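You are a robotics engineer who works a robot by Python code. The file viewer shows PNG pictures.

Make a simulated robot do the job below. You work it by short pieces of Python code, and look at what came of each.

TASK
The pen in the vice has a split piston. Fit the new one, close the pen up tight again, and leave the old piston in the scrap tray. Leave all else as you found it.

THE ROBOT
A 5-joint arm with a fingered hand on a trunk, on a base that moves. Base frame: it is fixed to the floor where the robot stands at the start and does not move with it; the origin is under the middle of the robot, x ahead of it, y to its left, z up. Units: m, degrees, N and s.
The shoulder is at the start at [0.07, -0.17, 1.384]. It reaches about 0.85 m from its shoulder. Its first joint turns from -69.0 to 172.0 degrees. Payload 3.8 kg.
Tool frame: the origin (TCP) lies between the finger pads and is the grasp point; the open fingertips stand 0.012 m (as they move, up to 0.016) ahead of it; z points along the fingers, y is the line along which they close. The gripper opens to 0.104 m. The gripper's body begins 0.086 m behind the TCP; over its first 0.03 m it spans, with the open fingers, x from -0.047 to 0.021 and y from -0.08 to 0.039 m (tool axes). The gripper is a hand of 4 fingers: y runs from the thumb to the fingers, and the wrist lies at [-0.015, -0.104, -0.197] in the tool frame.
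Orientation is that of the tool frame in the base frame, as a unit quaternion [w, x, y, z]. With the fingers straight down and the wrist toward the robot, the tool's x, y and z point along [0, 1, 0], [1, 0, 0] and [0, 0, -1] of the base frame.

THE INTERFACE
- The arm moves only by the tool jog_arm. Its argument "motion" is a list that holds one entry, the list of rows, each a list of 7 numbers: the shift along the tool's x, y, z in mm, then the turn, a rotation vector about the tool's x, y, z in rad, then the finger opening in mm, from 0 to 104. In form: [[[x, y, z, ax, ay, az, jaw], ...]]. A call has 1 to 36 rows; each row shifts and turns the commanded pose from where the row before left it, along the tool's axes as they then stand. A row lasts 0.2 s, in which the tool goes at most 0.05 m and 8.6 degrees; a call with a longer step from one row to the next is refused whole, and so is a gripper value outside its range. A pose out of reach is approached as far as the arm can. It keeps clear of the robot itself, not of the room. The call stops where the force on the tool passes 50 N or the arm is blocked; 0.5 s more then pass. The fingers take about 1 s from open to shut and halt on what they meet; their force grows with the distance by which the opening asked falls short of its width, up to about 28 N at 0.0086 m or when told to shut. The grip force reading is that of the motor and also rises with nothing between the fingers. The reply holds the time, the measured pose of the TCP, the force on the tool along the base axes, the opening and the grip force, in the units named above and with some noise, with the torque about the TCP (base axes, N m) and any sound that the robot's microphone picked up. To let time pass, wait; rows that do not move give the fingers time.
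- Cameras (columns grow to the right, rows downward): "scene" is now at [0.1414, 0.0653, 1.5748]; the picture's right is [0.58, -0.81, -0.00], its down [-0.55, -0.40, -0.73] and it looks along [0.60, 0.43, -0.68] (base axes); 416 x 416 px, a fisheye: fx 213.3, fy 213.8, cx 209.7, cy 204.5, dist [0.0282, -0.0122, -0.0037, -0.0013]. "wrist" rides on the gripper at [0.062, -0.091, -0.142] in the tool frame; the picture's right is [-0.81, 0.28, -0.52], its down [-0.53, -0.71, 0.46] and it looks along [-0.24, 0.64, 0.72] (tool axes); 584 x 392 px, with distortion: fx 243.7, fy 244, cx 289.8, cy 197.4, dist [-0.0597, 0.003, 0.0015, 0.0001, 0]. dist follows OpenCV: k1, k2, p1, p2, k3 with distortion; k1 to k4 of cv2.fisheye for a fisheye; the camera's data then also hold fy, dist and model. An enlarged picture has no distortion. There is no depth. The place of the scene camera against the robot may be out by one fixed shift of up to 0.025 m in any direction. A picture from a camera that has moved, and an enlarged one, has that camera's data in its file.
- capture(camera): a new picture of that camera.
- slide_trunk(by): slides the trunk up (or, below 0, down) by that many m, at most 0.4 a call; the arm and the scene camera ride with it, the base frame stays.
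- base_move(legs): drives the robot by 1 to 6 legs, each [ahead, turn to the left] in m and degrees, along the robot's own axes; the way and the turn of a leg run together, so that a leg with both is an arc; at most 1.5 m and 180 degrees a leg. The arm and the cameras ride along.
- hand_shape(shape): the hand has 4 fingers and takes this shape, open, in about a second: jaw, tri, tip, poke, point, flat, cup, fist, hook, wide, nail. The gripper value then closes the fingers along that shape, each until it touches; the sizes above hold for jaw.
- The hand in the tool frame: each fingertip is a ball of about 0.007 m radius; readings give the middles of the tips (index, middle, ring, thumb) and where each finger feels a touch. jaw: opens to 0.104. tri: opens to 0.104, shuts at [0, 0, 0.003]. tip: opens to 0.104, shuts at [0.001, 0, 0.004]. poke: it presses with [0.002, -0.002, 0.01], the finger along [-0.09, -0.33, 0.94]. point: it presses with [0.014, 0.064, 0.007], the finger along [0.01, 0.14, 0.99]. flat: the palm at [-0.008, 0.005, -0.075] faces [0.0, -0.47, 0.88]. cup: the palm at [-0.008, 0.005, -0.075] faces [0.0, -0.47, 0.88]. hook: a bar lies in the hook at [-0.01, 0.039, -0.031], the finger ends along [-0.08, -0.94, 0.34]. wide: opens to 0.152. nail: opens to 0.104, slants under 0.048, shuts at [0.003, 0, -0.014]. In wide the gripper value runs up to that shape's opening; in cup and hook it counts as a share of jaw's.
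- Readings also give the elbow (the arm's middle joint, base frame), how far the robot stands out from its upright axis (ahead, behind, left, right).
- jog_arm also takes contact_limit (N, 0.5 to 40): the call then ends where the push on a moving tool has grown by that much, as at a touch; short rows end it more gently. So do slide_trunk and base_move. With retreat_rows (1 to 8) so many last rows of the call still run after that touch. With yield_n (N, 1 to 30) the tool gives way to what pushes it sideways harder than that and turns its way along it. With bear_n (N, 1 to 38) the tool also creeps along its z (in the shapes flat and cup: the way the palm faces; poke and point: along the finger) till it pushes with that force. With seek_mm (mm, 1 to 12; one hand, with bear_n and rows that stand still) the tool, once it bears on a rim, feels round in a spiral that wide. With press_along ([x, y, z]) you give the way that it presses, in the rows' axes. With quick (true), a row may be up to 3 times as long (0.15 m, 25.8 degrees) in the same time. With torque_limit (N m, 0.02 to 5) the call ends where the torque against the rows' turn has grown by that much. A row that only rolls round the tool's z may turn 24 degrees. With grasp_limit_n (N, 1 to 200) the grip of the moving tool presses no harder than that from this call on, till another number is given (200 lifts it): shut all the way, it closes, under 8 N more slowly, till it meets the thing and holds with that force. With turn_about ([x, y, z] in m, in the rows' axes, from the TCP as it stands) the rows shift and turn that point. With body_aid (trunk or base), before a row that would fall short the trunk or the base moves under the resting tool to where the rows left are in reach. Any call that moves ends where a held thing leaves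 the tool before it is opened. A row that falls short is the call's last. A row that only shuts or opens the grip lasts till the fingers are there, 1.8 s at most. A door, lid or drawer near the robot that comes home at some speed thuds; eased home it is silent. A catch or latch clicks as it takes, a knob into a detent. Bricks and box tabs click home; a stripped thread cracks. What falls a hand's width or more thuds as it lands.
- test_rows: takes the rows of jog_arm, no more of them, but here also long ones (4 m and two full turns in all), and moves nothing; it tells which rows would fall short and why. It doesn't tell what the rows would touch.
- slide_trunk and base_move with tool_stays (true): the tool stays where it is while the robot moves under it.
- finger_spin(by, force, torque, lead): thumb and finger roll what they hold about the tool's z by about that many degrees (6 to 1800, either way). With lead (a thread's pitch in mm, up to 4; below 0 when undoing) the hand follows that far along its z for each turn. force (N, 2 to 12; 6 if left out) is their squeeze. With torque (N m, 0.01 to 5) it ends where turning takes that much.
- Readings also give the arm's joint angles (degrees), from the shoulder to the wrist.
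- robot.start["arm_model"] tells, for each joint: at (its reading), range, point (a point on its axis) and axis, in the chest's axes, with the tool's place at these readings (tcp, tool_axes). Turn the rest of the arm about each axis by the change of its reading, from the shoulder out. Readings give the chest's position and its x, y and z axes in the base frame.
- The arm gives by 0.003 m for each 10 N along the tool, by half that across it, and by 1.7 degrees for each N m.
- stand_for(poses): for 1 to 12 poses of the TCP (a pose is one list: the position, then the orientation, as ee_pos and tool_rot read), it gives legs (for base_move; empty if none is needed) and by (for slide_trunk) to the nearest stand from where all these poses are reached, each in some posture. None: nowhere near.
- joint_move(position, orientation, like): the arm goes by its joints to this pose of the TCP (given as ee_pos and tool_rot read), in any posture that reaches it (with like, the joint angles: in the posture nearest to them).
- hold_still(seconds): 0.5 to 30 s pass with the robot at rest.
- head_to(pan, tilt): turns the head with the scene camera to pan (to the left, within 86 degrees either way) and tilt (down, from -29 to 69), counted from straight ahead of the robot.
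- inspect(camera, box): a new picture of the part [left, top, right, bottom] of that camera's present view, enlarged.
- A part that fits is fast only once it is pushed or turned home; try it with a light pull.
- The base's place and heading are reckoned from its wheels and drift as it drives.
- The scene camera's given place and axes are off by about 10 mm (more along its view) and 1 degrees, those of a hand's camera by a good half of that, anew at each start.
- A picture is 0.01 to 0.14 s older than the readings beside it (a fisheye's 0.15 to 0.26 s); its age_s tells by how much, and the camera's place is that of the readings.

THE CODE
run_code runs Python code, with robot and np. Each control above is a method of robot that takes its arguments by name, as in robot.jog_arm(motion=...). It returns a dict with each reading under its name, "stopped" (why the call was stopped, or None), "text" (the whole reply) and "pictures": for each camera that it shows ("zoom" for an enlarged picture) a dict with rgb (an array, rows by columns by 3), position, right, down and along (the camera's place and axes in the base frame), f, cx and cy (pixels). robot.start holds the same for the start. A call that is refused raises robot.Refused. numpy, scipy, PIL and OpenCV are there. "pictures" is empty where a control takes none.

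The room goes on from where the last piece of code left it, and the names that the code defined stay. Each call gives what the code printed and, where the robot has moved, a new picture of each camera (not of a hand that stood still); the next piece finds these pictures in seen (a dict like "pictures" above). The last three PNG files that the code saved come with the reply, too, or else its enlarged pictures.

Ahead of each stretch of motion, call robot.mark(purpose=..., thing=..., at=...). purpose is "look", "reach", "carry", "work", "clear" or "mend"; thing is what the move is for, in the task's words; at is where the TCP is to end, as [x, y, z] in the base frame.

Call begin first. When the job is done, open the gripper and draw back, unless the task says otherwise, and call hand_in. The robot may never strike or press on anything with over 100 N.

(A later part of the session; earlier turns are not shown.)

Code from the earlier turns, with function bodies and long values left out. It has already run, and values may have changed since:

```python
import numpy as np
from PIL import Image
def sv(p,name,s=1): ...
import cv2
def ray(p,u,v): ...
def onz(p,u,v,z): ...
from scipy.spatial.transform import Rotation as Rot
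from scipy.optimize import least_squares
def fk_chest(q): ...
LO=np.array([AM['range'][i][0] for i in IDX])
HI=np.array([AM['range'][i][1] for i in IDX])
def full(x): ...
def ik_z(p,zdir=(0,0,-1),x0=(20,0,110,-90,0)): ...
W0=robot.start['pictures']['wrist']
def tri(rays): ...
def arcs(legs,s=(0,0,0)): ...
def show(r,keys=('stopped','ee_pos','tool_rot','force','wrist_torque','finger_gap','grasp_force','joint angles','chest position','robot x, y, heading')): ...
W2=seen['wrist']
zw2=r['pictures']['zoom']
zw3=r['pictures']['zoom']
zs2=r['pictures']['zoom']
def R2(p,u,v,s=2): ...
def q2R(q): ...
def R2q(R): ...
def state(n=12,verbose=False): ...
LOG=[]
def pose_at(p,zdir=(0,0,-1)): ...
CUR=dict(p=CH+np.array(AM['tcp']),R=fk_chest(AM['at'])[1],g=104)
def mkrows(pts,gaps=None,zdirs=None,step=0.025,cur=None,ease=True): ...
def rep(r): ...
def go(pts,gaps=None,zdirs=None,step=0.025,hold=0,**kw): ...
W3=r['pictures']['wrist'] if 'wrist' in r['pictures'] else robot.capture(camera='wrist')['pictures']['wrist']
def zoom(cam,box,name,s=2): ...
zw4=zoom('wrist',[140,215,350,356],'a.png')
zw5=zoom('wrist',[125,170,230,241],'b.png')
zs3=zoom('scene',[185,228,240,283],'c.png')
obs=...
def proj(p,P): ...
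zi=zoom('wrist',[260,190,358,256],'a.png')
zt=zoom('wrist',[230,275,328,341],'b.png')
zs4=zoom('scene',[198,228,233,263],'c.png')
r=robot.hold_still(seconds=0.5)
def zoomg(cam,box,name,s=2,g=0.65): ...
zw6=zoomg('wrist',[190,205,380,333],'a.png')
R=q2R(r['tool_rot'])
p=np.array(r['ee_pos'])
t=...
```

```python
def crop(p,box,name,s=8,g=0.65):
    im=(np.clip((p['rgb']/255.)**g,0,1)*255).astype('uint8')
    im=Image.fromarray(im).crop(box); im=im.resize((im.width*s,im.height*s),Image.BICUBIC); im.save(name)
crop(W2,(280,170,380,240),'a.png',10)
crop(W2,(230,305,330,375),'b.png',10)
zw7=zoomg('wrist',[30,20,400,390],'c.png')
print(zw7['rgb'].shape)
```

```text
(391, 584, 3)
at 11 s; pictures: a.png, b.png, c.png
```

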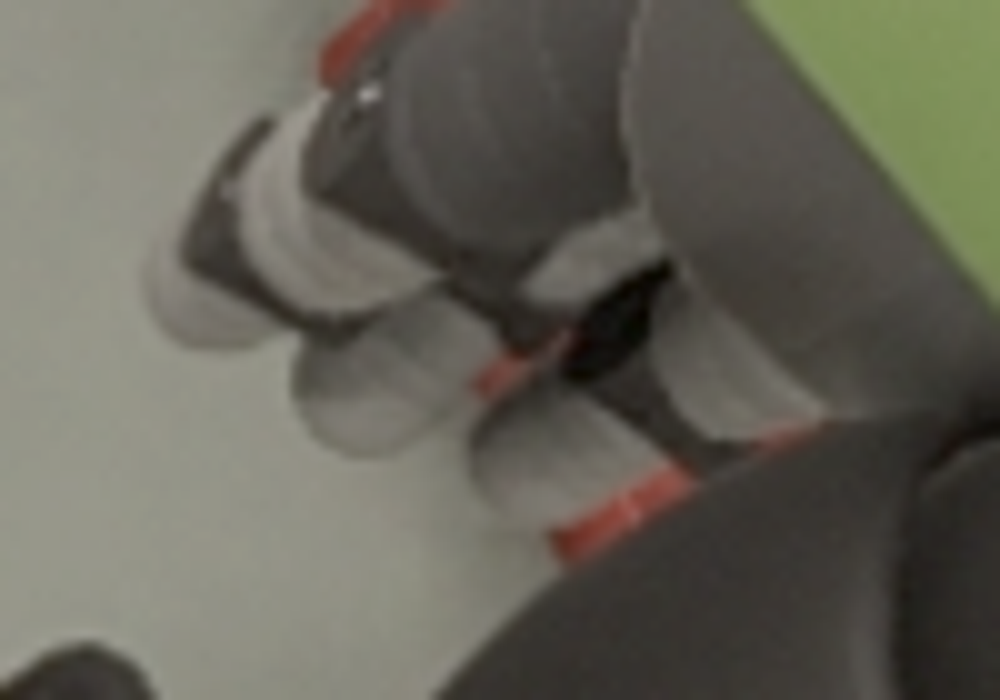

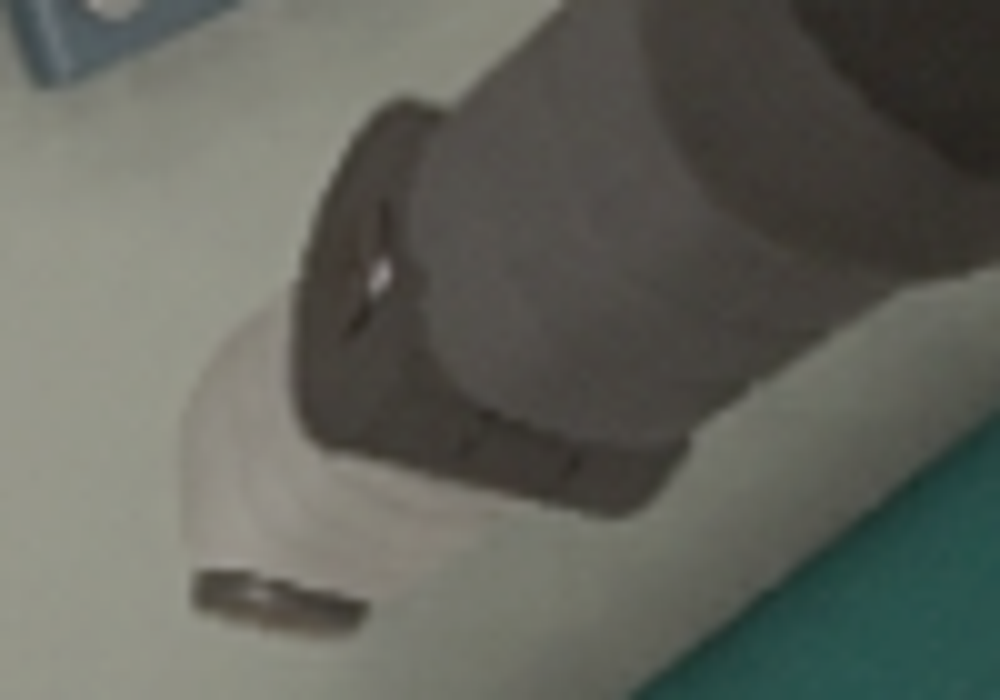

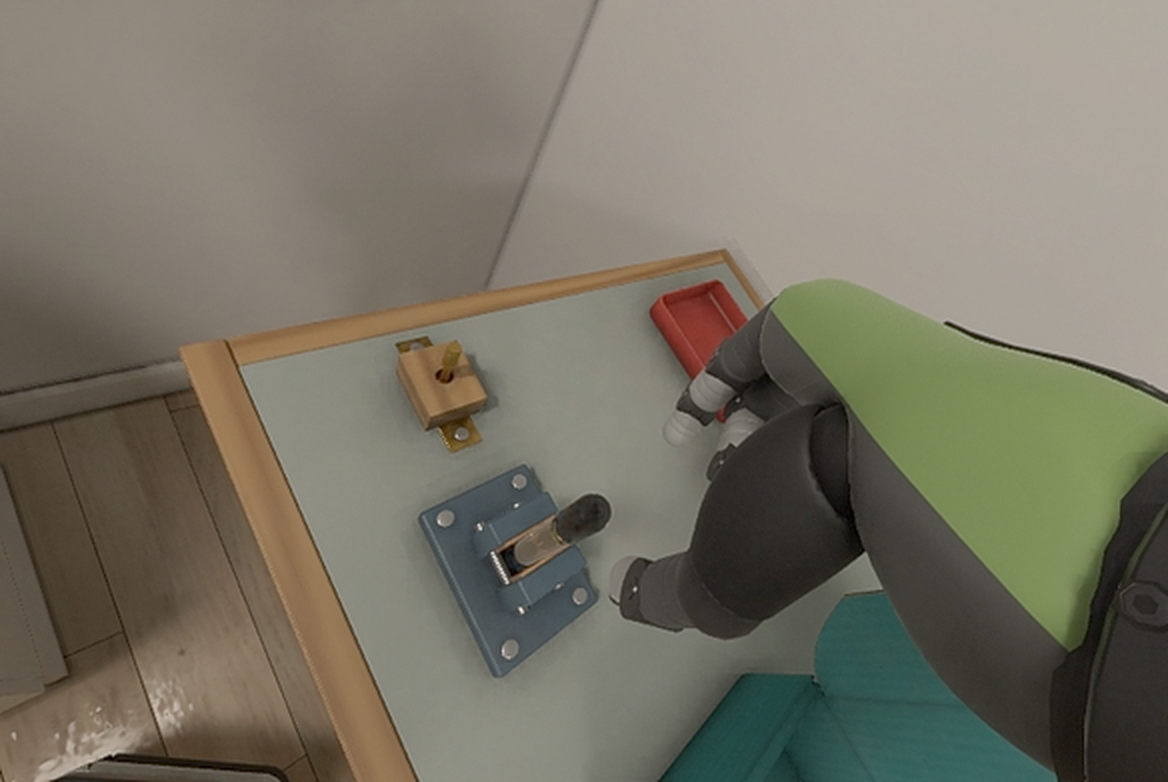

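```python
def camR(p): 
    M=np.array([p['right'],p['down'],p['along']]).T; U,_,Vt=np.linalg.svd(M); return U@Vt
# nominal mount from the readings so far
def mount_from(pairs):
    Rs=[q2R(r['tool_rot']).T@camR(p) for r,p in pairs]; ts=[q2R(r['tool_rot']).T@(p['position']-np.array(r['ee_pos'])) for r,p in pairs]
    return Rot.from_matrix(Rs).mean().as_matrix(),np.mean(ts,0),np.array(ts)
PAIRS=[(robot.start,W0),(LOG[0],W2),(LOG[1],W3),(LOG[2],zw6)]
MR,Mt,ts=mount_from(PAIRS); print(MR.T,Mt,ts)
Mt=np.array([0.062,-0.0905,-0.1417])
def tool_of(p):
    R=camR(p)@MR.T; return p['position']-R@Mt,R
def corr(p,d):
    q=dict(p); R=camR(p); q['position']=p['position']+R@d[3:6]; R=R@Rot.from_rotvec(d[:3]).as_matrix()
    q['right'],q['down'],q['along']=R.T; return q
def px(u,v,s=2): return np.array([(u+.5)/s-.5,(v+.5)/s-.5])
def res(x):
    d=x[:6]; c=x[6:9]; th,a,b,zt=x[9:13]; B=x[13:17]; bb=x[17:20]; out=[]
    e1=np.array([np.cos(th),np.sin(th),0]); e2=np.array([np.sin(th),-np.cos(th),0])
    pts={'bolt1':c+a*e1-b*e2,'bolt2':c-a*e1-b*e2,'bolt3':c-a*e1+b*e2,'bolt4':c+a*e1+b*e2,'pentop':np.r_[c[:2],zt],'newtop':np.r_[B[:2],B[2]],'hole':np.r_[B[:2],B[3]],'bbolt':bb}
    for n,o in obs.items():
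        for (p,u,v) in o[:2]:
            out+=list((proj(corr(p,d),pts[n])-px(u,v))/(1.5 if n=='pentop' else 0.7))
    for p,t,uv,sg in [(W2,[0.0062,0.0586,0.0034],(301.3,197.0),.7),(W2,[-0.0109,0.0585,0.0039],(316.3,208.0),.7),(W2,[-0.0274,0.0591,-0.0006],(333.8,215.7),.7),(W2,[-0.0003,-0.0583,0.0019],(259,353.5),3),(zw6,[0.0002,0.0321,0.0034],px(667,128),2),(zw6,[0.0005,-0.0332,0.0031],px(515,592),6)]:
        tp,tR=tool_of(p); out+=list((proj(corr(p,d),tp+tR@t)-uv)/sg)
    q=corr(zw7,d); T=[onz(q,*px(u,v),0.85) for u,v in [(241,365),(724,264),(417,780)]]
    for v,e in ((T[1]-T[0],e1),(T[2]-T[0],e2)): out.append(v@e/np.linalg.norm(v)/0.004)
    n=np.cross(ray(q,*px(597,2))[1],ray(q,*px(487,287))[1]); out.append(n[2]/np.linalg.norm(n)/0.005)
    out+=list(d[:3]/np.radians(0.8))+list(d[3:]/0.008)
    return np.array(out)
x0=np.r_[np.zeros(6),1.186,0.229,0.864,0.8,0.042,0.025,0.987,1.277,0.314,0.92,0.88,1.254,0.288,0.858]
s=least_squares(res,x0,x_scale=0.001); print(np.degrees(s.x[:3]),s.x[3:]); print(s.fun.round(1))
print(np.sqrt(np.diag(np.linalg.inv(s.jac.T@s.jac))))
D=s.x[:6].copy()
print(tool_of(zw6))
```

```text
[[-0.8102  0.2747 -0.5177]
 [-0.5329 -0.713   0.4557]
 [-0.2439  0.6451  0.7241]] [ 0.0618 -0.09   -0.1414] [[ 0.0629 -0.0895 -0.1416]
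 [ 0.0618 -0.0904 -0.1404]
 [ 0.0614 -0.0903 -0.1416]
 [ 0.061  -0.0901 -0.142 ]]
[ 0.015  -0.354   0.1469] [ 0.0027 -0.0107  0.0049  1.1989  0.2312  0.8599  0.7977  0.0433  0.0256  0.9871  1.2953  0.3175  0.9118  0.8727  1.27    0.2913  0.8506]
[-0.4 -0.7  0.2  0.2  0.   0.1  0.2 -0.  -0.1 -0.2 -0.2  0.1  0.2  0.3 -0.2 -0.2 -0.  -0.3  0.6  0.2  0.   0.1 -0.6 -0.1 -0.1  0.5 -0.4  0.2  0.3 -0.   0.5
 -0.3 -0.4  1.  -0.1  0.5  0.3 -0.4  0.5 -1.2  0.3 -1.4 -0.5  1.6 -0.2 -1.5 -0.3  0.  -0.4  0.2  0.3 -1.3  0.6]
[0.0021 0.0032 0.0032 0.0007 0.0005 0.0018 0.0011 0.0008 0.0018 0.0039 0.0002 0.0001 0.0015 0.0015 0.001  0.002  0.0022 0.0014 0.001  0.0024]
(array([1.1972, 0.2229, 1.0304]), array([[ 0.1734,  0.9848, -0.0032],
       [ 0.9848, -0.1734, -0.0004],
       [-0.001 , -0.0031, -1.    ]]))
at 11 s; pictures: none, as the robot has not moved
```

```python
CH=np.array([0.7340,0.418,1.3836])
def wcap():
    return robot.capture(camera='wrist')['pictures']['wrist']
def now():
    return tool_of(wcap())
CUR['p']=now()[0]
PEN=np.array([1.1989,0.2312])
print('ring z',[ (z,proj(corr(zw6,D),[*PEN,z])*2) for z in (0.99,0.96,0.955,0.95)])
r=go([(*PEN,1.005),(*PEN,0.9765)],[42,36],step=0.015,hold=1,contact_limit=4)
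print(now())
zw8=zoomg('wrist',[205,205,355,305],'a.png')
zs5=zoomg('scene',[196,236,231,271],'b.png')
```

```text
ring z [(0.99, array([414.5416, 374.5858])), (0.96, array([333.2834, 422.6468])), (0.955, array([321.281 , 429.7458])), (0.95, array([309.6625, 436.6177]))]
stop: None | p [1.1982 0.2316 0.9755] cmd [1.1989 0.2312 0.9765] | z [ 0.004 -0.002 -1.   ] yaw -7.0 cmd -7.0 | F [0.0, 0.6, 0.3] T [-0.03, 0.03, 0.01] gap 0.0372 grip 0.0 chest [0.7338, 0.4181, 1.3835]
    {'fingertips': [[-0.0001, 0.0255, 0.0037], [-0.0089, -0.0036, -0.0472], [-0.025, -0.0067, -0.0545], [-0.0004, -0.0262, 0.0031]], "joints allow a turn about the tool's z of": [0.0, 0.0]} [0.5, 5.3, 0.0, 121.9, 0.0, -85.6, 8.6]
(array([1.198 , 0.2316, 0.9755]), array([[ 0.1198,  0.9928,  0.0021],
       [ 0.9928, -0.1198, -0.0019],
       [-0.0016,  0.0023, -1.    ]]))
at 14 s; pictures: scene, wrist, a.png, b.png
```

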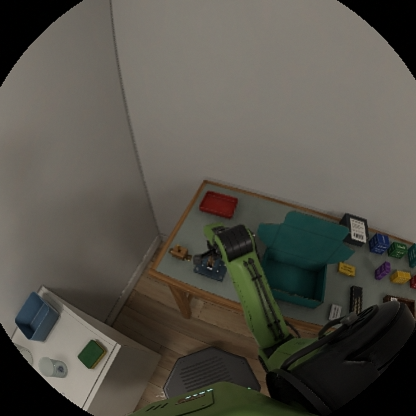

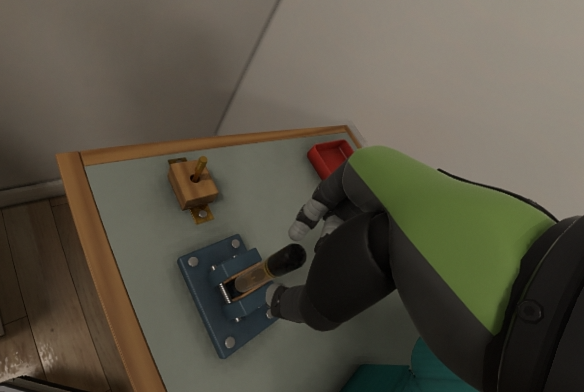

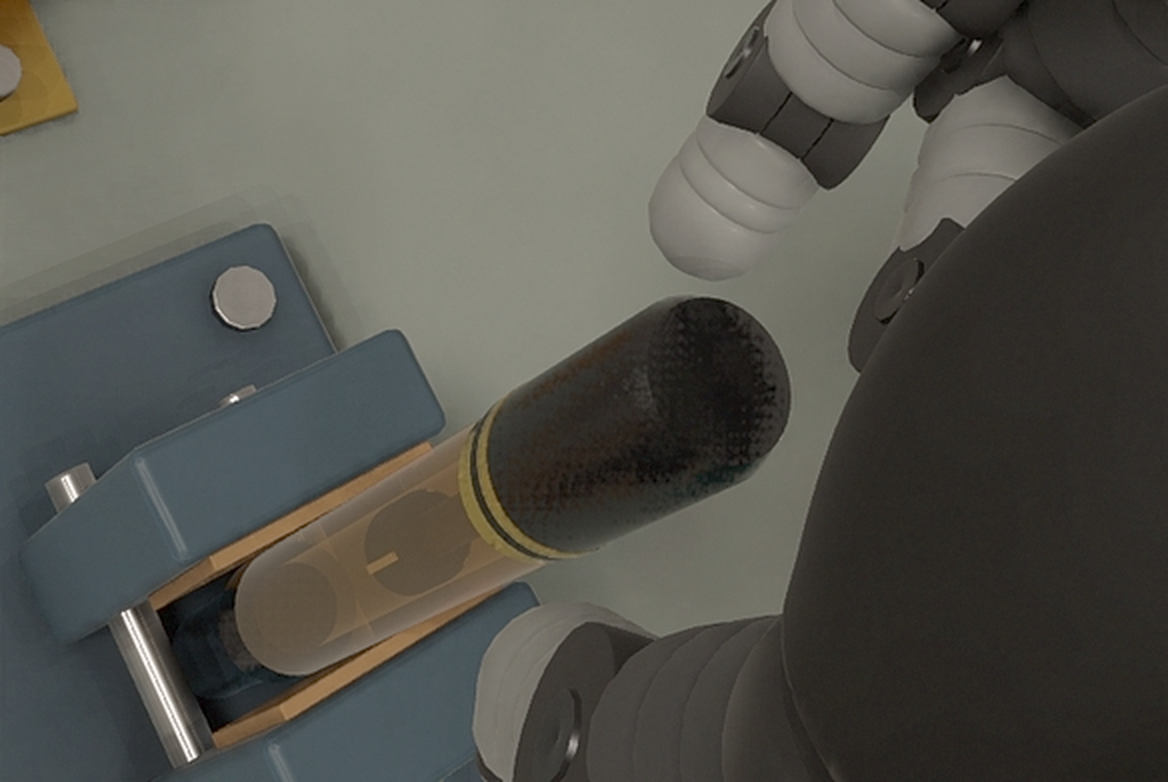

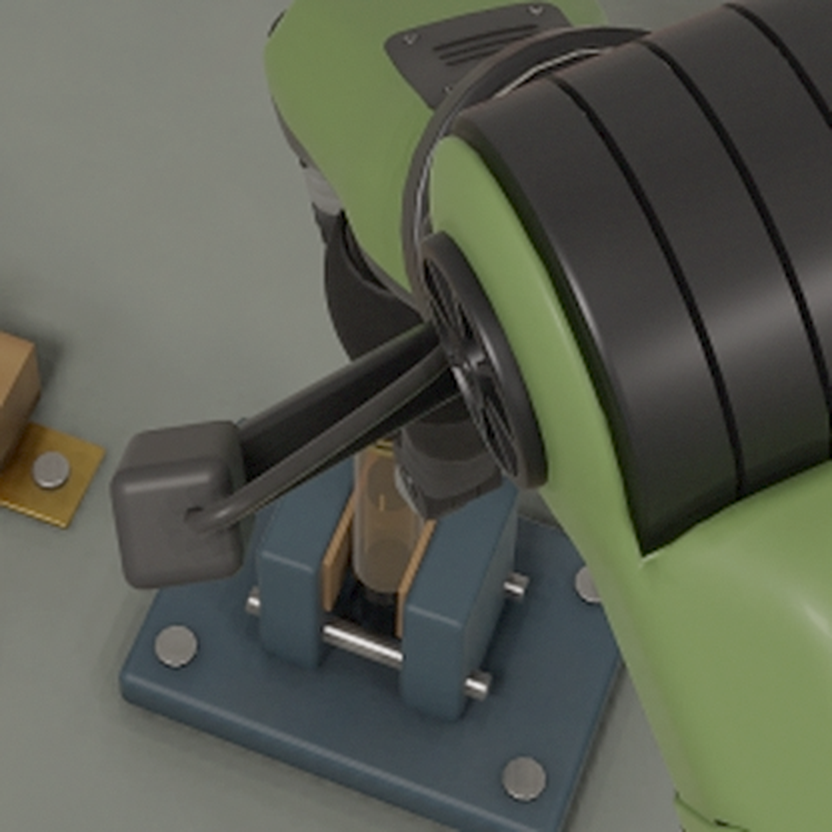

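```python
zw9=zoomg('wrist',[140,225,345,362],'a.png')
zw10=zoomg('wrist',[135,150,250,227],'b.png')
def overlay(p,name,circles,s=2,g=0.65,pts=()):
    im=(np.clip((p['rgb']/255.)**g,0,1)*255).astype('uint8'); im=cv2.resize(im,None,fx=s,fy=s,interpolation=cv2.INTER_CUBIC); q=corr(p,D)
    for (c,rad) in circles:
        for a in np.linspace(0,2*np.pi,48,endpoint=False):
            u=(proj(q,np.array(c)+rad*np.array([np.cos(a),np.sin(a),0]))+.5)*s-.5; cv2.circle(im,(int(round(u[0])),int(round(u[1]))),1,(0,255,0),-1)
    for P in pts:
        u=(proj(q,P)+.5)*s-.5; cv2.drawMarker(im,(int(round(u[0])),int(round(u[1]))),(255,0,0),cv2.MARKER_CROSS,14,1)
    Image.fromarray(im).save(name)
tp,tR=tool_of(zw8)
overlay(zw8,'c.png',[((*PEN,z),0.0085) for z in (0.985,0.957,0.915)],pts=[tp+tR@t for t in LOG[-1]['fingertips']]+[tp+tR@[0,0,0.0035]])
```

```text
at 14 s; pictures: a.png, b.png, c.png
```

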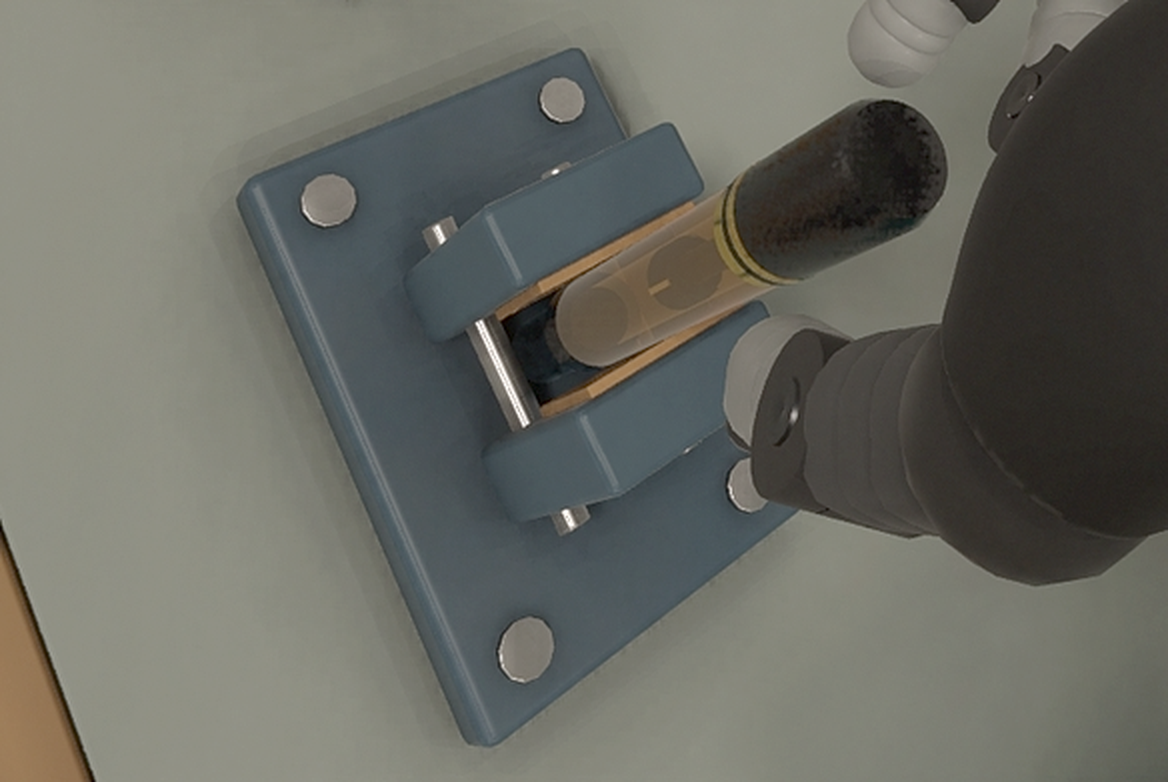

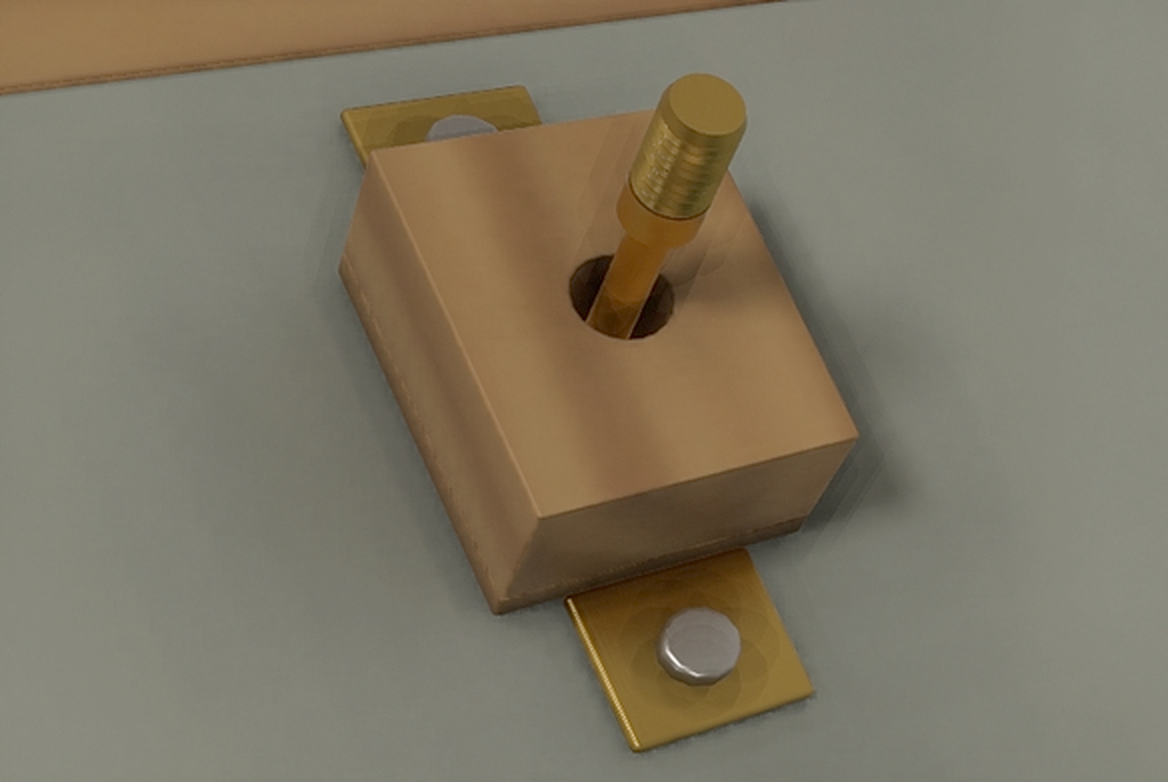

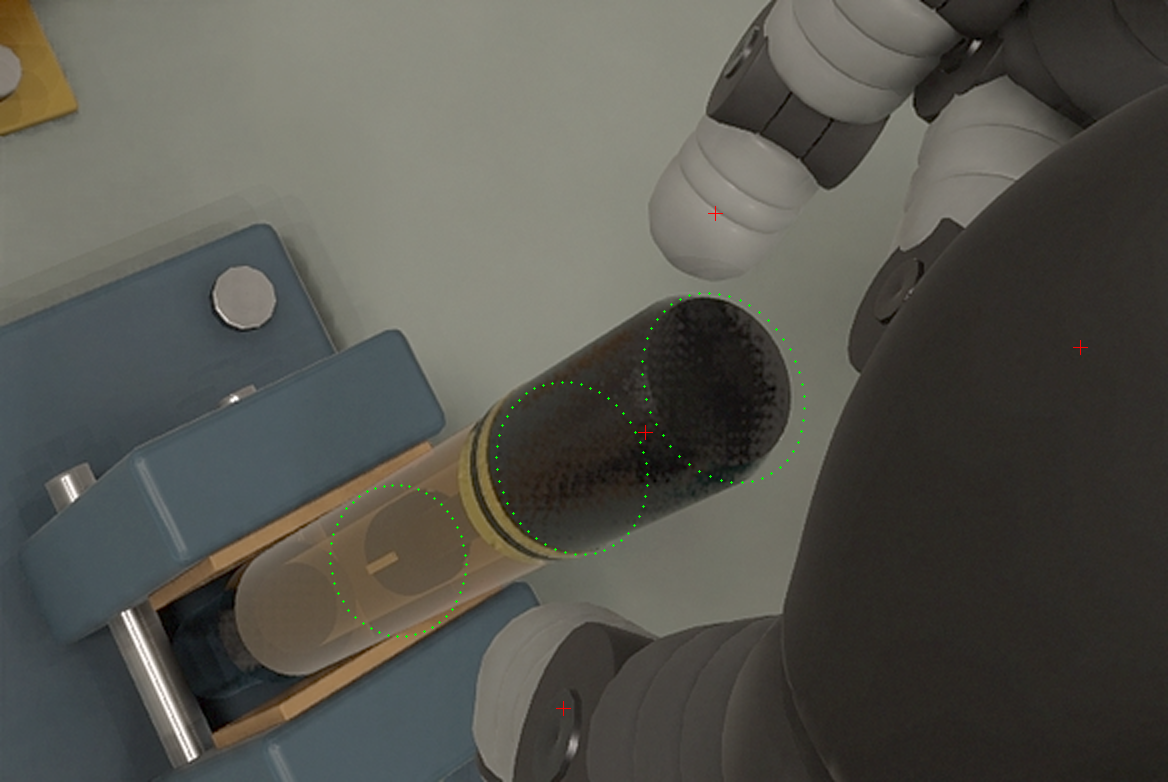

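```python
WOBS={n:[a for a in o[:2]] for n,o in obs.items()}
for n,a in dict(bolt1=(zw9,329,199),bolt2=(zw9,527,648),bolt4=(zw9,562,100),newtop=(zw10,707,104),hole=(zw10,622,296),bbolt=(zw10,702,643)).items(): WOBS[n].append(a)
TIPOBS=[(W2,[0.0062,0.0586,0.0034],(301.3,197.0),.7),(W2,[-0.0109,0.0585,0.0039],(316.3,208.0),.7),(W2,[-0.0274,0.0591,-0.0006],(333.8,215.7),.7),(W2,[-0.0003,-0.0583,0.0019],(259,353.5),3),(zw6,[0.0002,0.0321,0.0034],px(667,128),2),(zw6,[0.0005,-0.0332,0.0031],px(515,592),6),(zw8,[-0.0001,0.0255,0.0037],px(716,214),2)]
def model(x):
    c=x[6:9]; th,a,b,zt=x[9:13]; B=x[13:17]; bb=x[17:20]
    e1=np.array([np.cos(th),np.sin(th),0]); e2=np.array([np.sin(th),-np.cos(th),0])
    return {'bolt1':c+a*e1-b*e2,'bolt2':c-a*e1-b*e2,'bolt3':c-a*e1+b*e2,'bolt4':c+a*e1+b*e2,'pentop':np.r_[c[:2],zt],'newtop':np.r_[B[:2],B[2]],'hole':np.r_[B[:2],B[3]],'bbolt':bb},e1,e2
def res(x):
    d=x[:6]; pts,e1,e2=model(x); out=[]
    for n,o in WOBS.items():
        for (p,u,v) in o:
            out+=list((proj(corr(p,d),pts[n])-px(u,v))/(2 if n=='pentop' else 0.7))
    for p,t,uv,sg in TIPOBS:
        tp,tR=tool_of(p); out+=list((proj(corr(p,d),tp+tR@t)-uv)/sg)
    q=corr(zw7,d); T=[onz(q,*px(u,v),0.85) for u,v in [(241,365),(724,264),(417,780)]]
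    for v,e in ((T[1]-T[0],e1),(T[2]-T[0],e2)): out.append(v@e/np.linalg.norm(v)/0.004)
    n=np.cross(ray(q,*px(597,2))[1],ray(q,*px(487,287))[1]); out.append(n[2]/np.linalg.norm(n)/0.005)
    out+=list(d[:3]/np.radians(0.8))+list(d[3:]/0.008)
    return np.array(out)
s=least_squares(res,s.x,x_scale=0.001); print(np.degrees(s.x[:3]),s.x[3:]); print(s.fun.round(1))
print(np.sqrt(np.diag(np.linalg.inv(s.jac.T@s.jac))))
XB=s.x.copy(); D=XB[:6].copy()
print(now()[0])
```

```text
[ 0.121  -1.3817 -0.0354] [ 0.006  -0.0106  0.0012  1.1967  0.2338  0.8584  0.8081  0.0439  0.0258  0.99    1.2952  0.3221  0.9092  0.8688  1.2691  0.2956  0.8468]
[-0.1 -1.6 -1.5 -0.4 -1.4 -1.5 -2.8 -0.6  0.4  0.3  0.4 -0.2  0.5  0.4  3.2  1.5 -0.2  0.1 -1.3 -0.8  1.4  0.7  0.1  0.  -0.2 -0.1  1.3  0.3  0.3  1.1 -1.7
 -0.9 -0.2 -0.2  0.8  1.5 -1.5  0.2  0.7 -0.1 -0.8 -0.3  1.1 -0.3  0.1  1.6  0.2  1.   0.3 -0.   0.1 -2.5  0.3 -1.6 -0.8  0.4 -0.3 -0.8 -1.9 -1.2  2.3  0.2
 -1.7 -0.   0.8 -1.3  0.1]
[0.0014 0.0014 0.0031 0.0003 0.0003 0.0017 0.001  0.0006 0.0016 0.0036 0.0002 0.0001 0.0016 0.0014 0.0008 0.0015 0.0016 0.0014 0.0008 0.002 ]
[1.198  0.2316 0.9755]
at 14 s; pictures: none, as the robot has not moved
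```

```python
r=robot.jog_arm(motion=[[[0,0,0,0,0,0,0],[0,0,0,0,0,0,0],[0,0,0,0,0,0,0]]],grasp_limit_n=6); CUR['g']=0; rep(r)
print(now())
zw11=zoomg('wrist',[205,205,355,305],'a.png')
```

```text
stop: None | p [1.1986 0.2316 0.9756] cmd [1.1989 0.2312 0.9765] | z [ 0.004 -0.002 -1.   ] yaw -7.0 cmd -7.0 | F [2.0, -1.0, -0.2] T [0.03, -0.02, 0.01] gap 0.0117 grip 6.2 chest [0.7341, 0.4182, 1.3835]
    {'mean force': [0.83, -0.11, 0.36], 'fingertips': [[0.0001, 0.0131, 0.0043], [-0.0085, -0.003, -0.0539], [-0.0254, -0.0062, -0.0617], [0.0009, -0.0156, 0.0029]], 'touch': [[0.0013, 0.0095, 0.0037], None, None, [-0.0003, -0.0096, 0.0028]], "joints allow a turn about the tool's z of": [0.0, 0.0]} [0.5, 5.3, 0.0, 121.9, 0.0, -85.6, 8.7]
(array([1.1985, 0.2316, 0.9755]), array([[ 0.1203,  0.9927,  0.0022],
       [ 0.9927, -0.1203, -0.0018],
       [-0.0015,  0.0024, -1.    ]]))
at 16 s; pictures: scene, wrist, a.png
```

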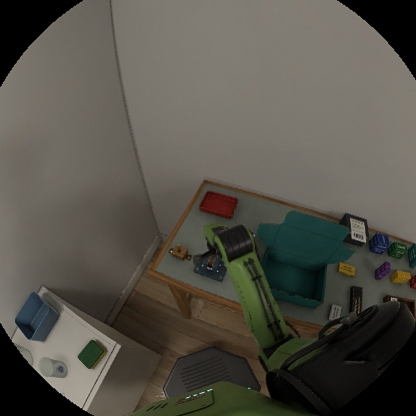

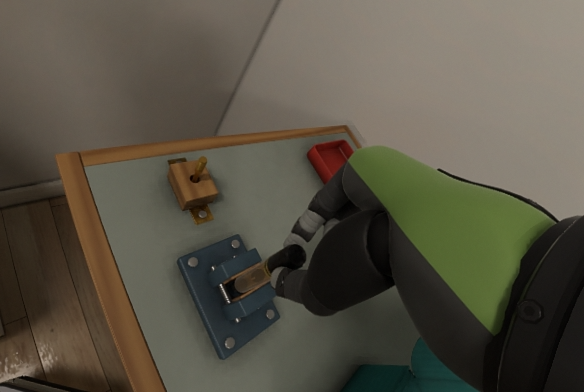

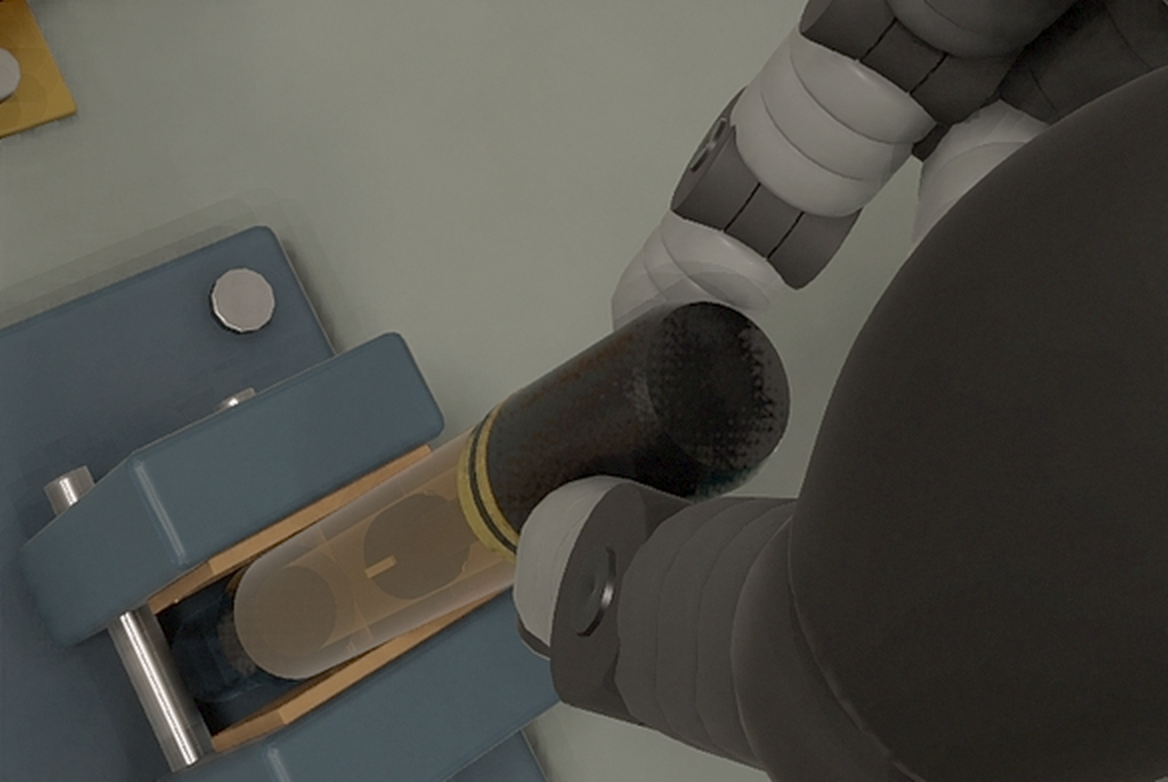

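```python
GRIP_CAP=now()[0].copy()
robot.mark(purpose='work',thing="pen's end cap",at=[1.1985,0.2316,0.98])
r=robot.finger_spin(by=-720,force=8,lead=-1.0); rep(r); print(r['text'][-600:])
print(now())
zw12=zoomg('wrist',[205,205,355,305],'a.png')
```

```text
stop: the wrist has no room to roll | p [1.1985 0.2316 0.9756] cmd [1.1989 0.2312 0.9765] | z [ 0.004 -0.002 -1.   ] yaw -7.0 cmd -7.0 | F [2.1, 1.0, -0.1] T [0.0, -0.03, -0.03] gap 0.0107 grip 8.5 chest [0.7341, 0.4182, 1.3835]
    {'mean force': [1.37, 0.0, 0.28], 'fingertips': [[0.0001, 0.0131, 0.0043], [-0.0084, -0.0028, -0.0581], [-0.0248, -0.0041, -0.066], [0.0, -0.0133, 0.0031]], 'touch': [[0.0009, 0.0092, 0.0043], None, None, [-0.0006, -0.0099, 0.0028]], 'fingers rolled': 0.0, 'strokes': 0} [0.5, 5.3, 0.0, 121.9, 0.0, -85.6, 8.7]
 0.0043], [-0.0084, -0.0028, -0.0581], [-0.0248, -0.0041, -0.066], [0.0, -0.0133, 0.0031]]
touch: [[0.0009, 0.0092, 0.0043], -, -, [-0.0006, -0.0099, 0.0028]]
joint angles: [0.5, 5.3, 0.0, 121.9, 0.0, -85.6, 8.7]
elbow: [0.8368, 0.2168, 1.0471]
trunk travel left (down, up): [-0.836, 0.104]
robot x, y, heading: [0.7345, 0.4187, 0.0]
stands out: [0.507, 0.272, 0.309, 0.309]
chest position: [0.7341, 0.4182, 1.3835]
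chest axes: [[1.0, 0.0006, -0.0002], [-0.0006, 1.0, 0.0001], [0.0002, -0.0001, 1.0]]
head pan, tilt: [-22.1, 48.0]
fingers rolled: 0.0
strokes: 0
stopped: the wrist has no room to roll
(array([1.1984, 0.2316, 0.9755]), array([[ 0.1204,  0.9927,  0.0021],
       [ 0.9927, -0.1204, -0.0017],
       [-0.0014,  0.0023, -1.    ]]))
at 19 s; pictures: scene, wrist, a.png
```

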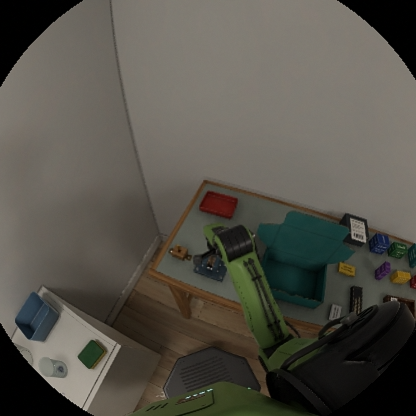

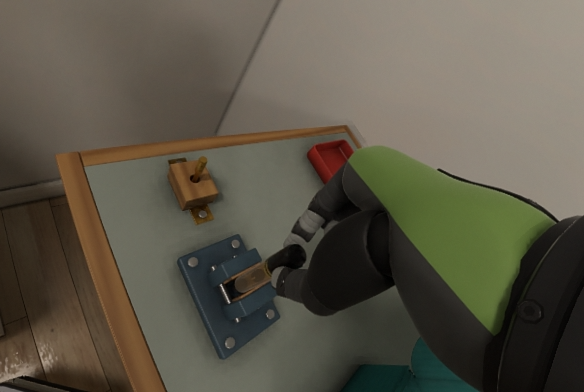

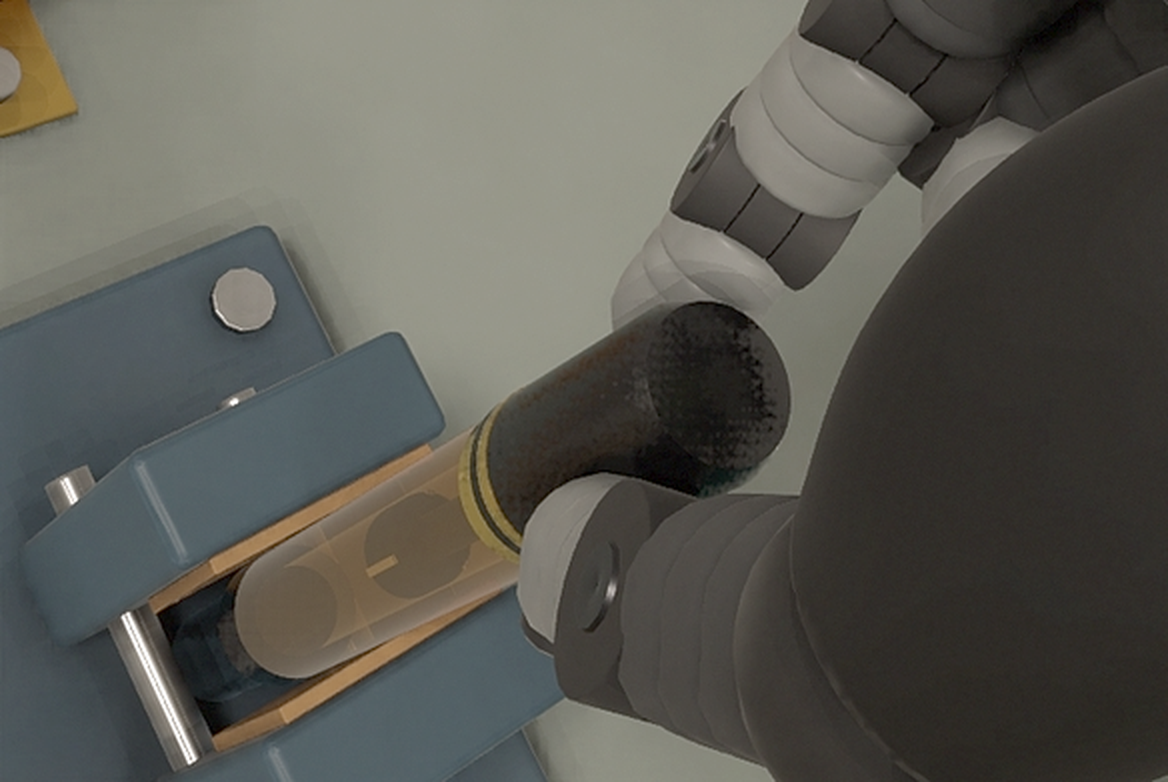

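```python
r=robot.finger_spin(by=-120,force=10); rep(r)
print(now())
zw12=zoomg('wrist',[205,205,355,305],'a.png')
```

```text
stop: it turns too hard, or the strokes slip, at about 0.09 N m | p [1.1981 0.2314 0.9754] cmd [1.1989 0.2312 0.9765] | z [ 0.004 -0.002 -1.   ] yaw -7.0 cmd -7.0 | F [-0.2, 0.3, -0.2] T [-0.01, 0.02, 0.01] gap 0.0199 grip 0.1 chest [0.734, 0.418, 1.3835]
    {'fingertips': [[0.0069, 0.0157, 0.0041], [-0.0087, -0.0028, -0.0505], [-0.0246, -0.0056, -0.0596], [-0.0052, -0.017, 0.0034]], 'fingers rolled': -48.0, 'strokes': 2} [0.5, 5.3, 0.0, 122.0, 0.0, -85.6, 8.6]
(array([1.198 , 0.2314, 0.9753]), array([[ 0.1203,  0.9927,  0.0015],
       [ 0.9927, -0.1203, -0.0016],
       [-0.0015,  0.0017, -1.    ]]))
at 24 s; pictures: scene, wrist, a.png
```

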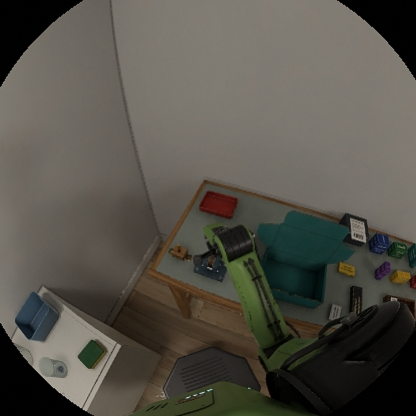

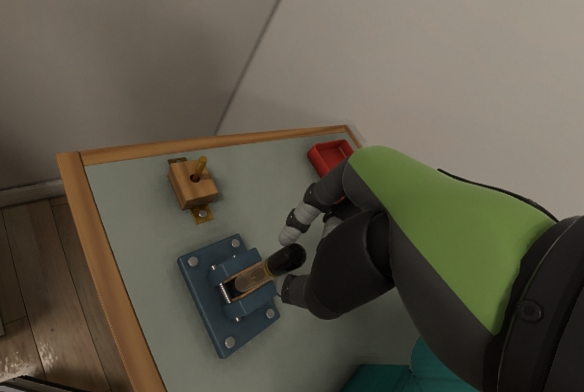

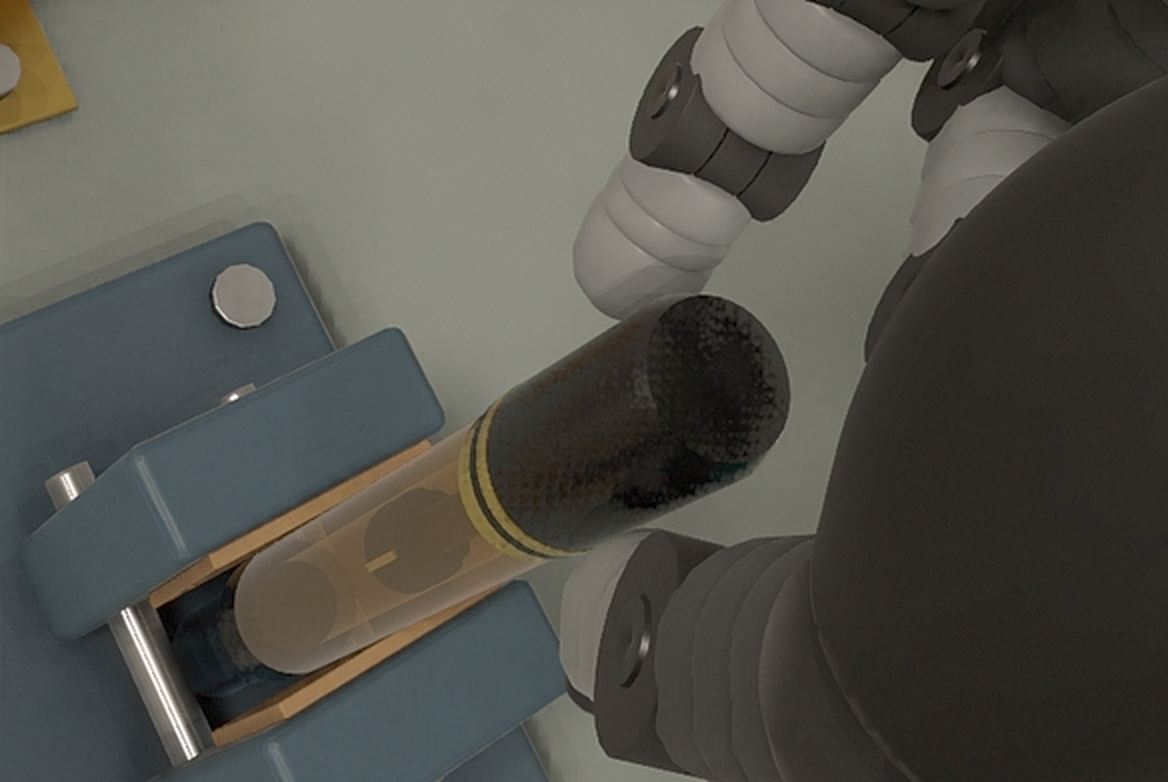

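```python
def unwrap(p,z0=0.945,z1=0.986,rad=0.0086,c=None,gain=4.0):
    q=corr(p,D0); c=PEN if c is None else c
    a0=np.arctan2(*(q['position'][:2]-c)[::-1])
    A=a0+np.radians(np.linspace(-85,85,340)); Z=np.linspace(z1,z0,410)
    P=np.stack([c[0]+rad*np.cos(A)[None]+0*Z[:,None],c[1]+rad*np.sin(A)[None]+0*Z[:,None],Z[:,None]+0*A[None]],-1)-q['position']
    u=q['cx']+q['f']*(P@q['right'])/(P@q['along']); v=q['cy']+q['f']*(P@q['down'])/(P@q['along'])
    im=cv2.remap(np.asarray(p['rgb']).astype('float32'),u.astype('float32'),v.astype('float32'),cv2.INTER_CUBIC)
    return np.clip(im*gain,0,255).astype('uint8')
D0=np.r_[np.radians([0.015,-0.354,0.1469]),0.0027,-0.0107,0.0049]
zc=zoomg('wrist',[225,222,323,288],'a.png',g=0.5)
Image.fromarray(np.hstack([unwrap(zw8),unwrap(zw11),unwrap(zw12),unwrap(zc)])).save('b.png')
```

```text
at 24 s; pictures: a.png, b.png
```

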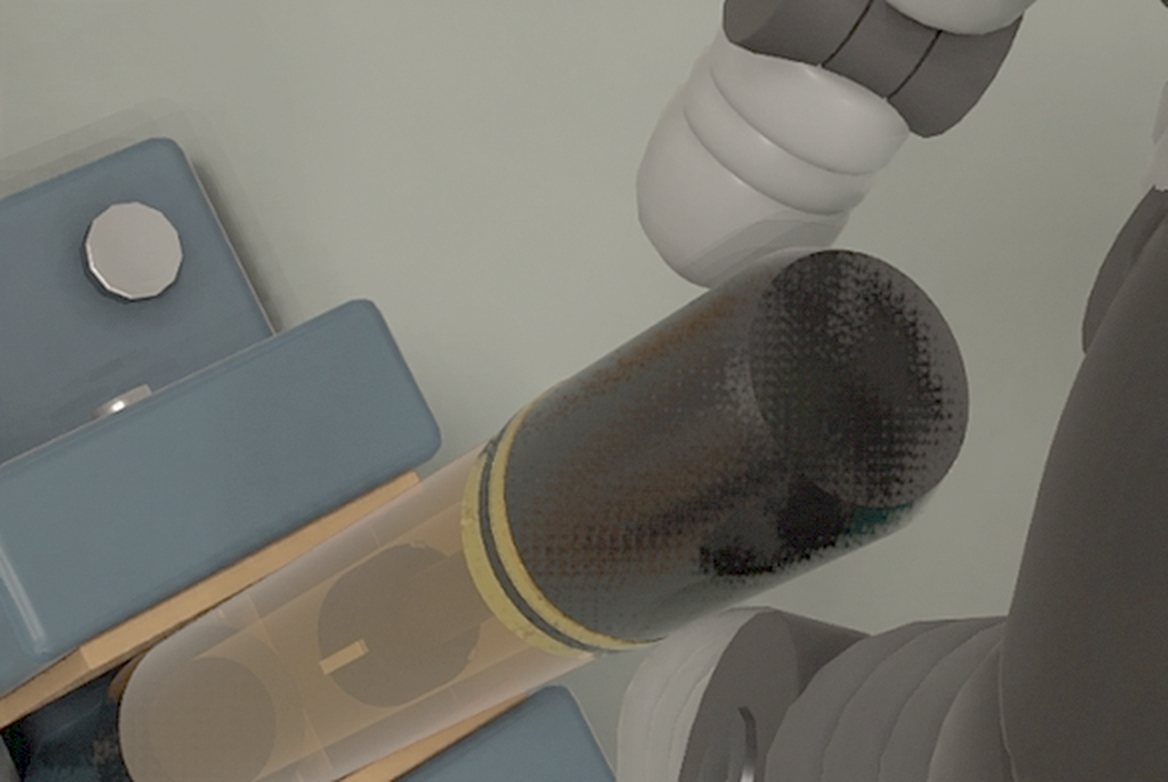

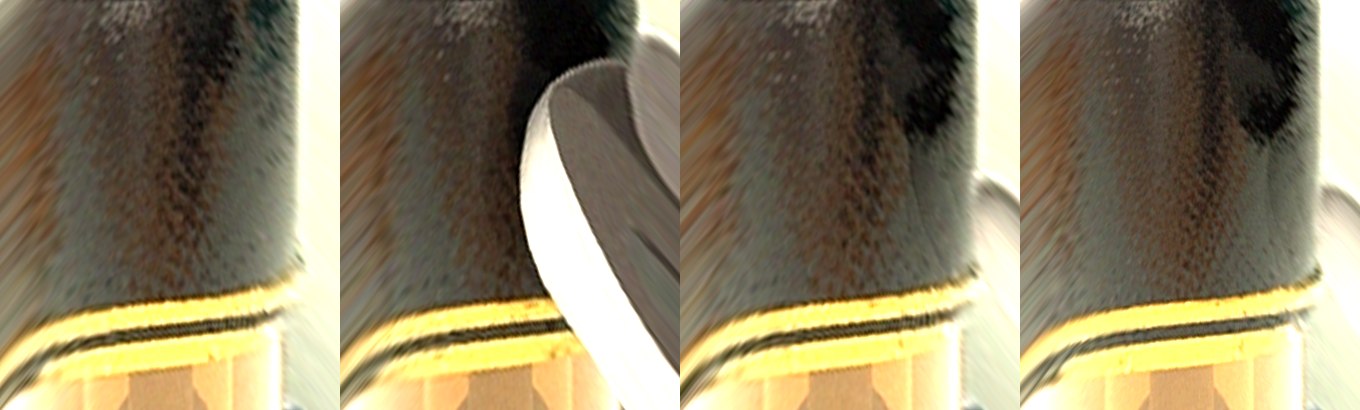

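```python
def fit_ring(p,d=None,c=None,plot=None):
    """profile of yellowness along the pen's side that faces the camera"""
    q=corr(p,D0 if d is None else d); c=PEN if c is None else c
    a0=np.arctan2(*(q['position'][:2]-c)[::-1])
    A=a0+np.radians(np.linspace(-25,15,60)); Z=np.arange(0.965,0.944,-0.00005); rad=0.0086
    P=np.stack([c[0]+rad*np.cos(A)[None]+0*Z[:,None],c[1]+rad*np.sin(A)[None]+0*Z[:,None],Z[:,None]+0*A[None]],-1)-q['position']
    u=q['cx']+q['f']*(P@q['right'])/(P@q['along']); v=q['cy']+q['f']*(P@q['down'])/(P@q['along'])
    im=cv2.remap(np.asarray(p['rgb']).astype('float32'),u.astype('float32'),v.astype('float32'),cv2.INTER_CUBIC)
    y=(im[...,0]+im[...,1])/2-im[...,2]
    out=[]
    for j in range(y.shape[1]):
        col=y[:,j]; th=0.5*np.percentile(col,97)
        e=[Z[i]+(Z[i+1]-Z[i])*(th-col[i])/(col[i+1]-col[i]) for i in range(len(Z)-1) if (col[i]-th)*(col[i+1]-th)<0]
        if len(e)>=3: out.append(e[:3])
    out=np.array(out); return (np.median(out,0)*1000).round(2), round(float(np.median(out[:,0]-out[:,2]))*1000,2)
for p in (zw8,zw11,zw12,zc): print(fit_ring(p))
TIP=np.array([0.0003,0,0.0035])
def ik_pivot(c,yaw,x0=(0,5,122,-85,8)):
    e=np.array([np.cos(np.radians(yaw)),np.sin(np.radians(yaw)),0])
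    def f(x):
        P,R=fk_chest(full(x)); return np.r_[(P+CH+R@TIP-c)*1000,(R[:,1]-e)*300]
    s=least_squares(f,x0,bounds=(LO,HI)); P,R=fk_chest(full(s.x)); return s.x,np.linalg.norm(s.fun),P+CH,R
c=np.array([1.1981,0.2314,0.972])
for yaw in (-37,-27,-17,-7,3,13,23):
    q,e,P,R=ik_pivot(c,yaw); print(yaw,q.round(1),round(e,2),P,np.degrees(np.arcsin(R[2,0])).round(1))
```

```text
(array([955.74, 953.49, 952.04]), 3.71)
(array([955.75, 953.55, 952.1 ]), 3.67)
(array([955.86, 953.58, 952.1 ]), 3.71)
(array([955.75, 953.66, 952.05]), 3.73)
-37 [ -7.2   8.9 124.4 -74.5  49.8] 0.0 [1.1971 0.23   0.9751] 24.3
-27 [ -2.9   7.5 123.3 -81.7  34.8] 0.0 [1.1976 0.2304 0.9753] 14.3
-17 [ -0.5   6.3 122.4 -84.8  21.4] 0.0 [1.1979 0.2307 0.9754] 6.7
-7 [  0.7   5.2 121.8 -85.8   8.7] 0.0 [1.1981 0.2311 0.9755] -0.0
3 [  0.9   4.1 121.8 -85.4  -3.8] 0.0 [1.1981 0.2315 0.9755] -6.4
13 [  0.1   3.  122.2 -83.5 -16.3] 0.0 [1.198  0.2319 0.9755] -13.0
23 [ -1.9   1.8 123.2 -79.7 -29.2] 0.0 [1.1977 0.2323 0.9754] -20.5
at 24 s; pictures: none, as the robot has not moved
```

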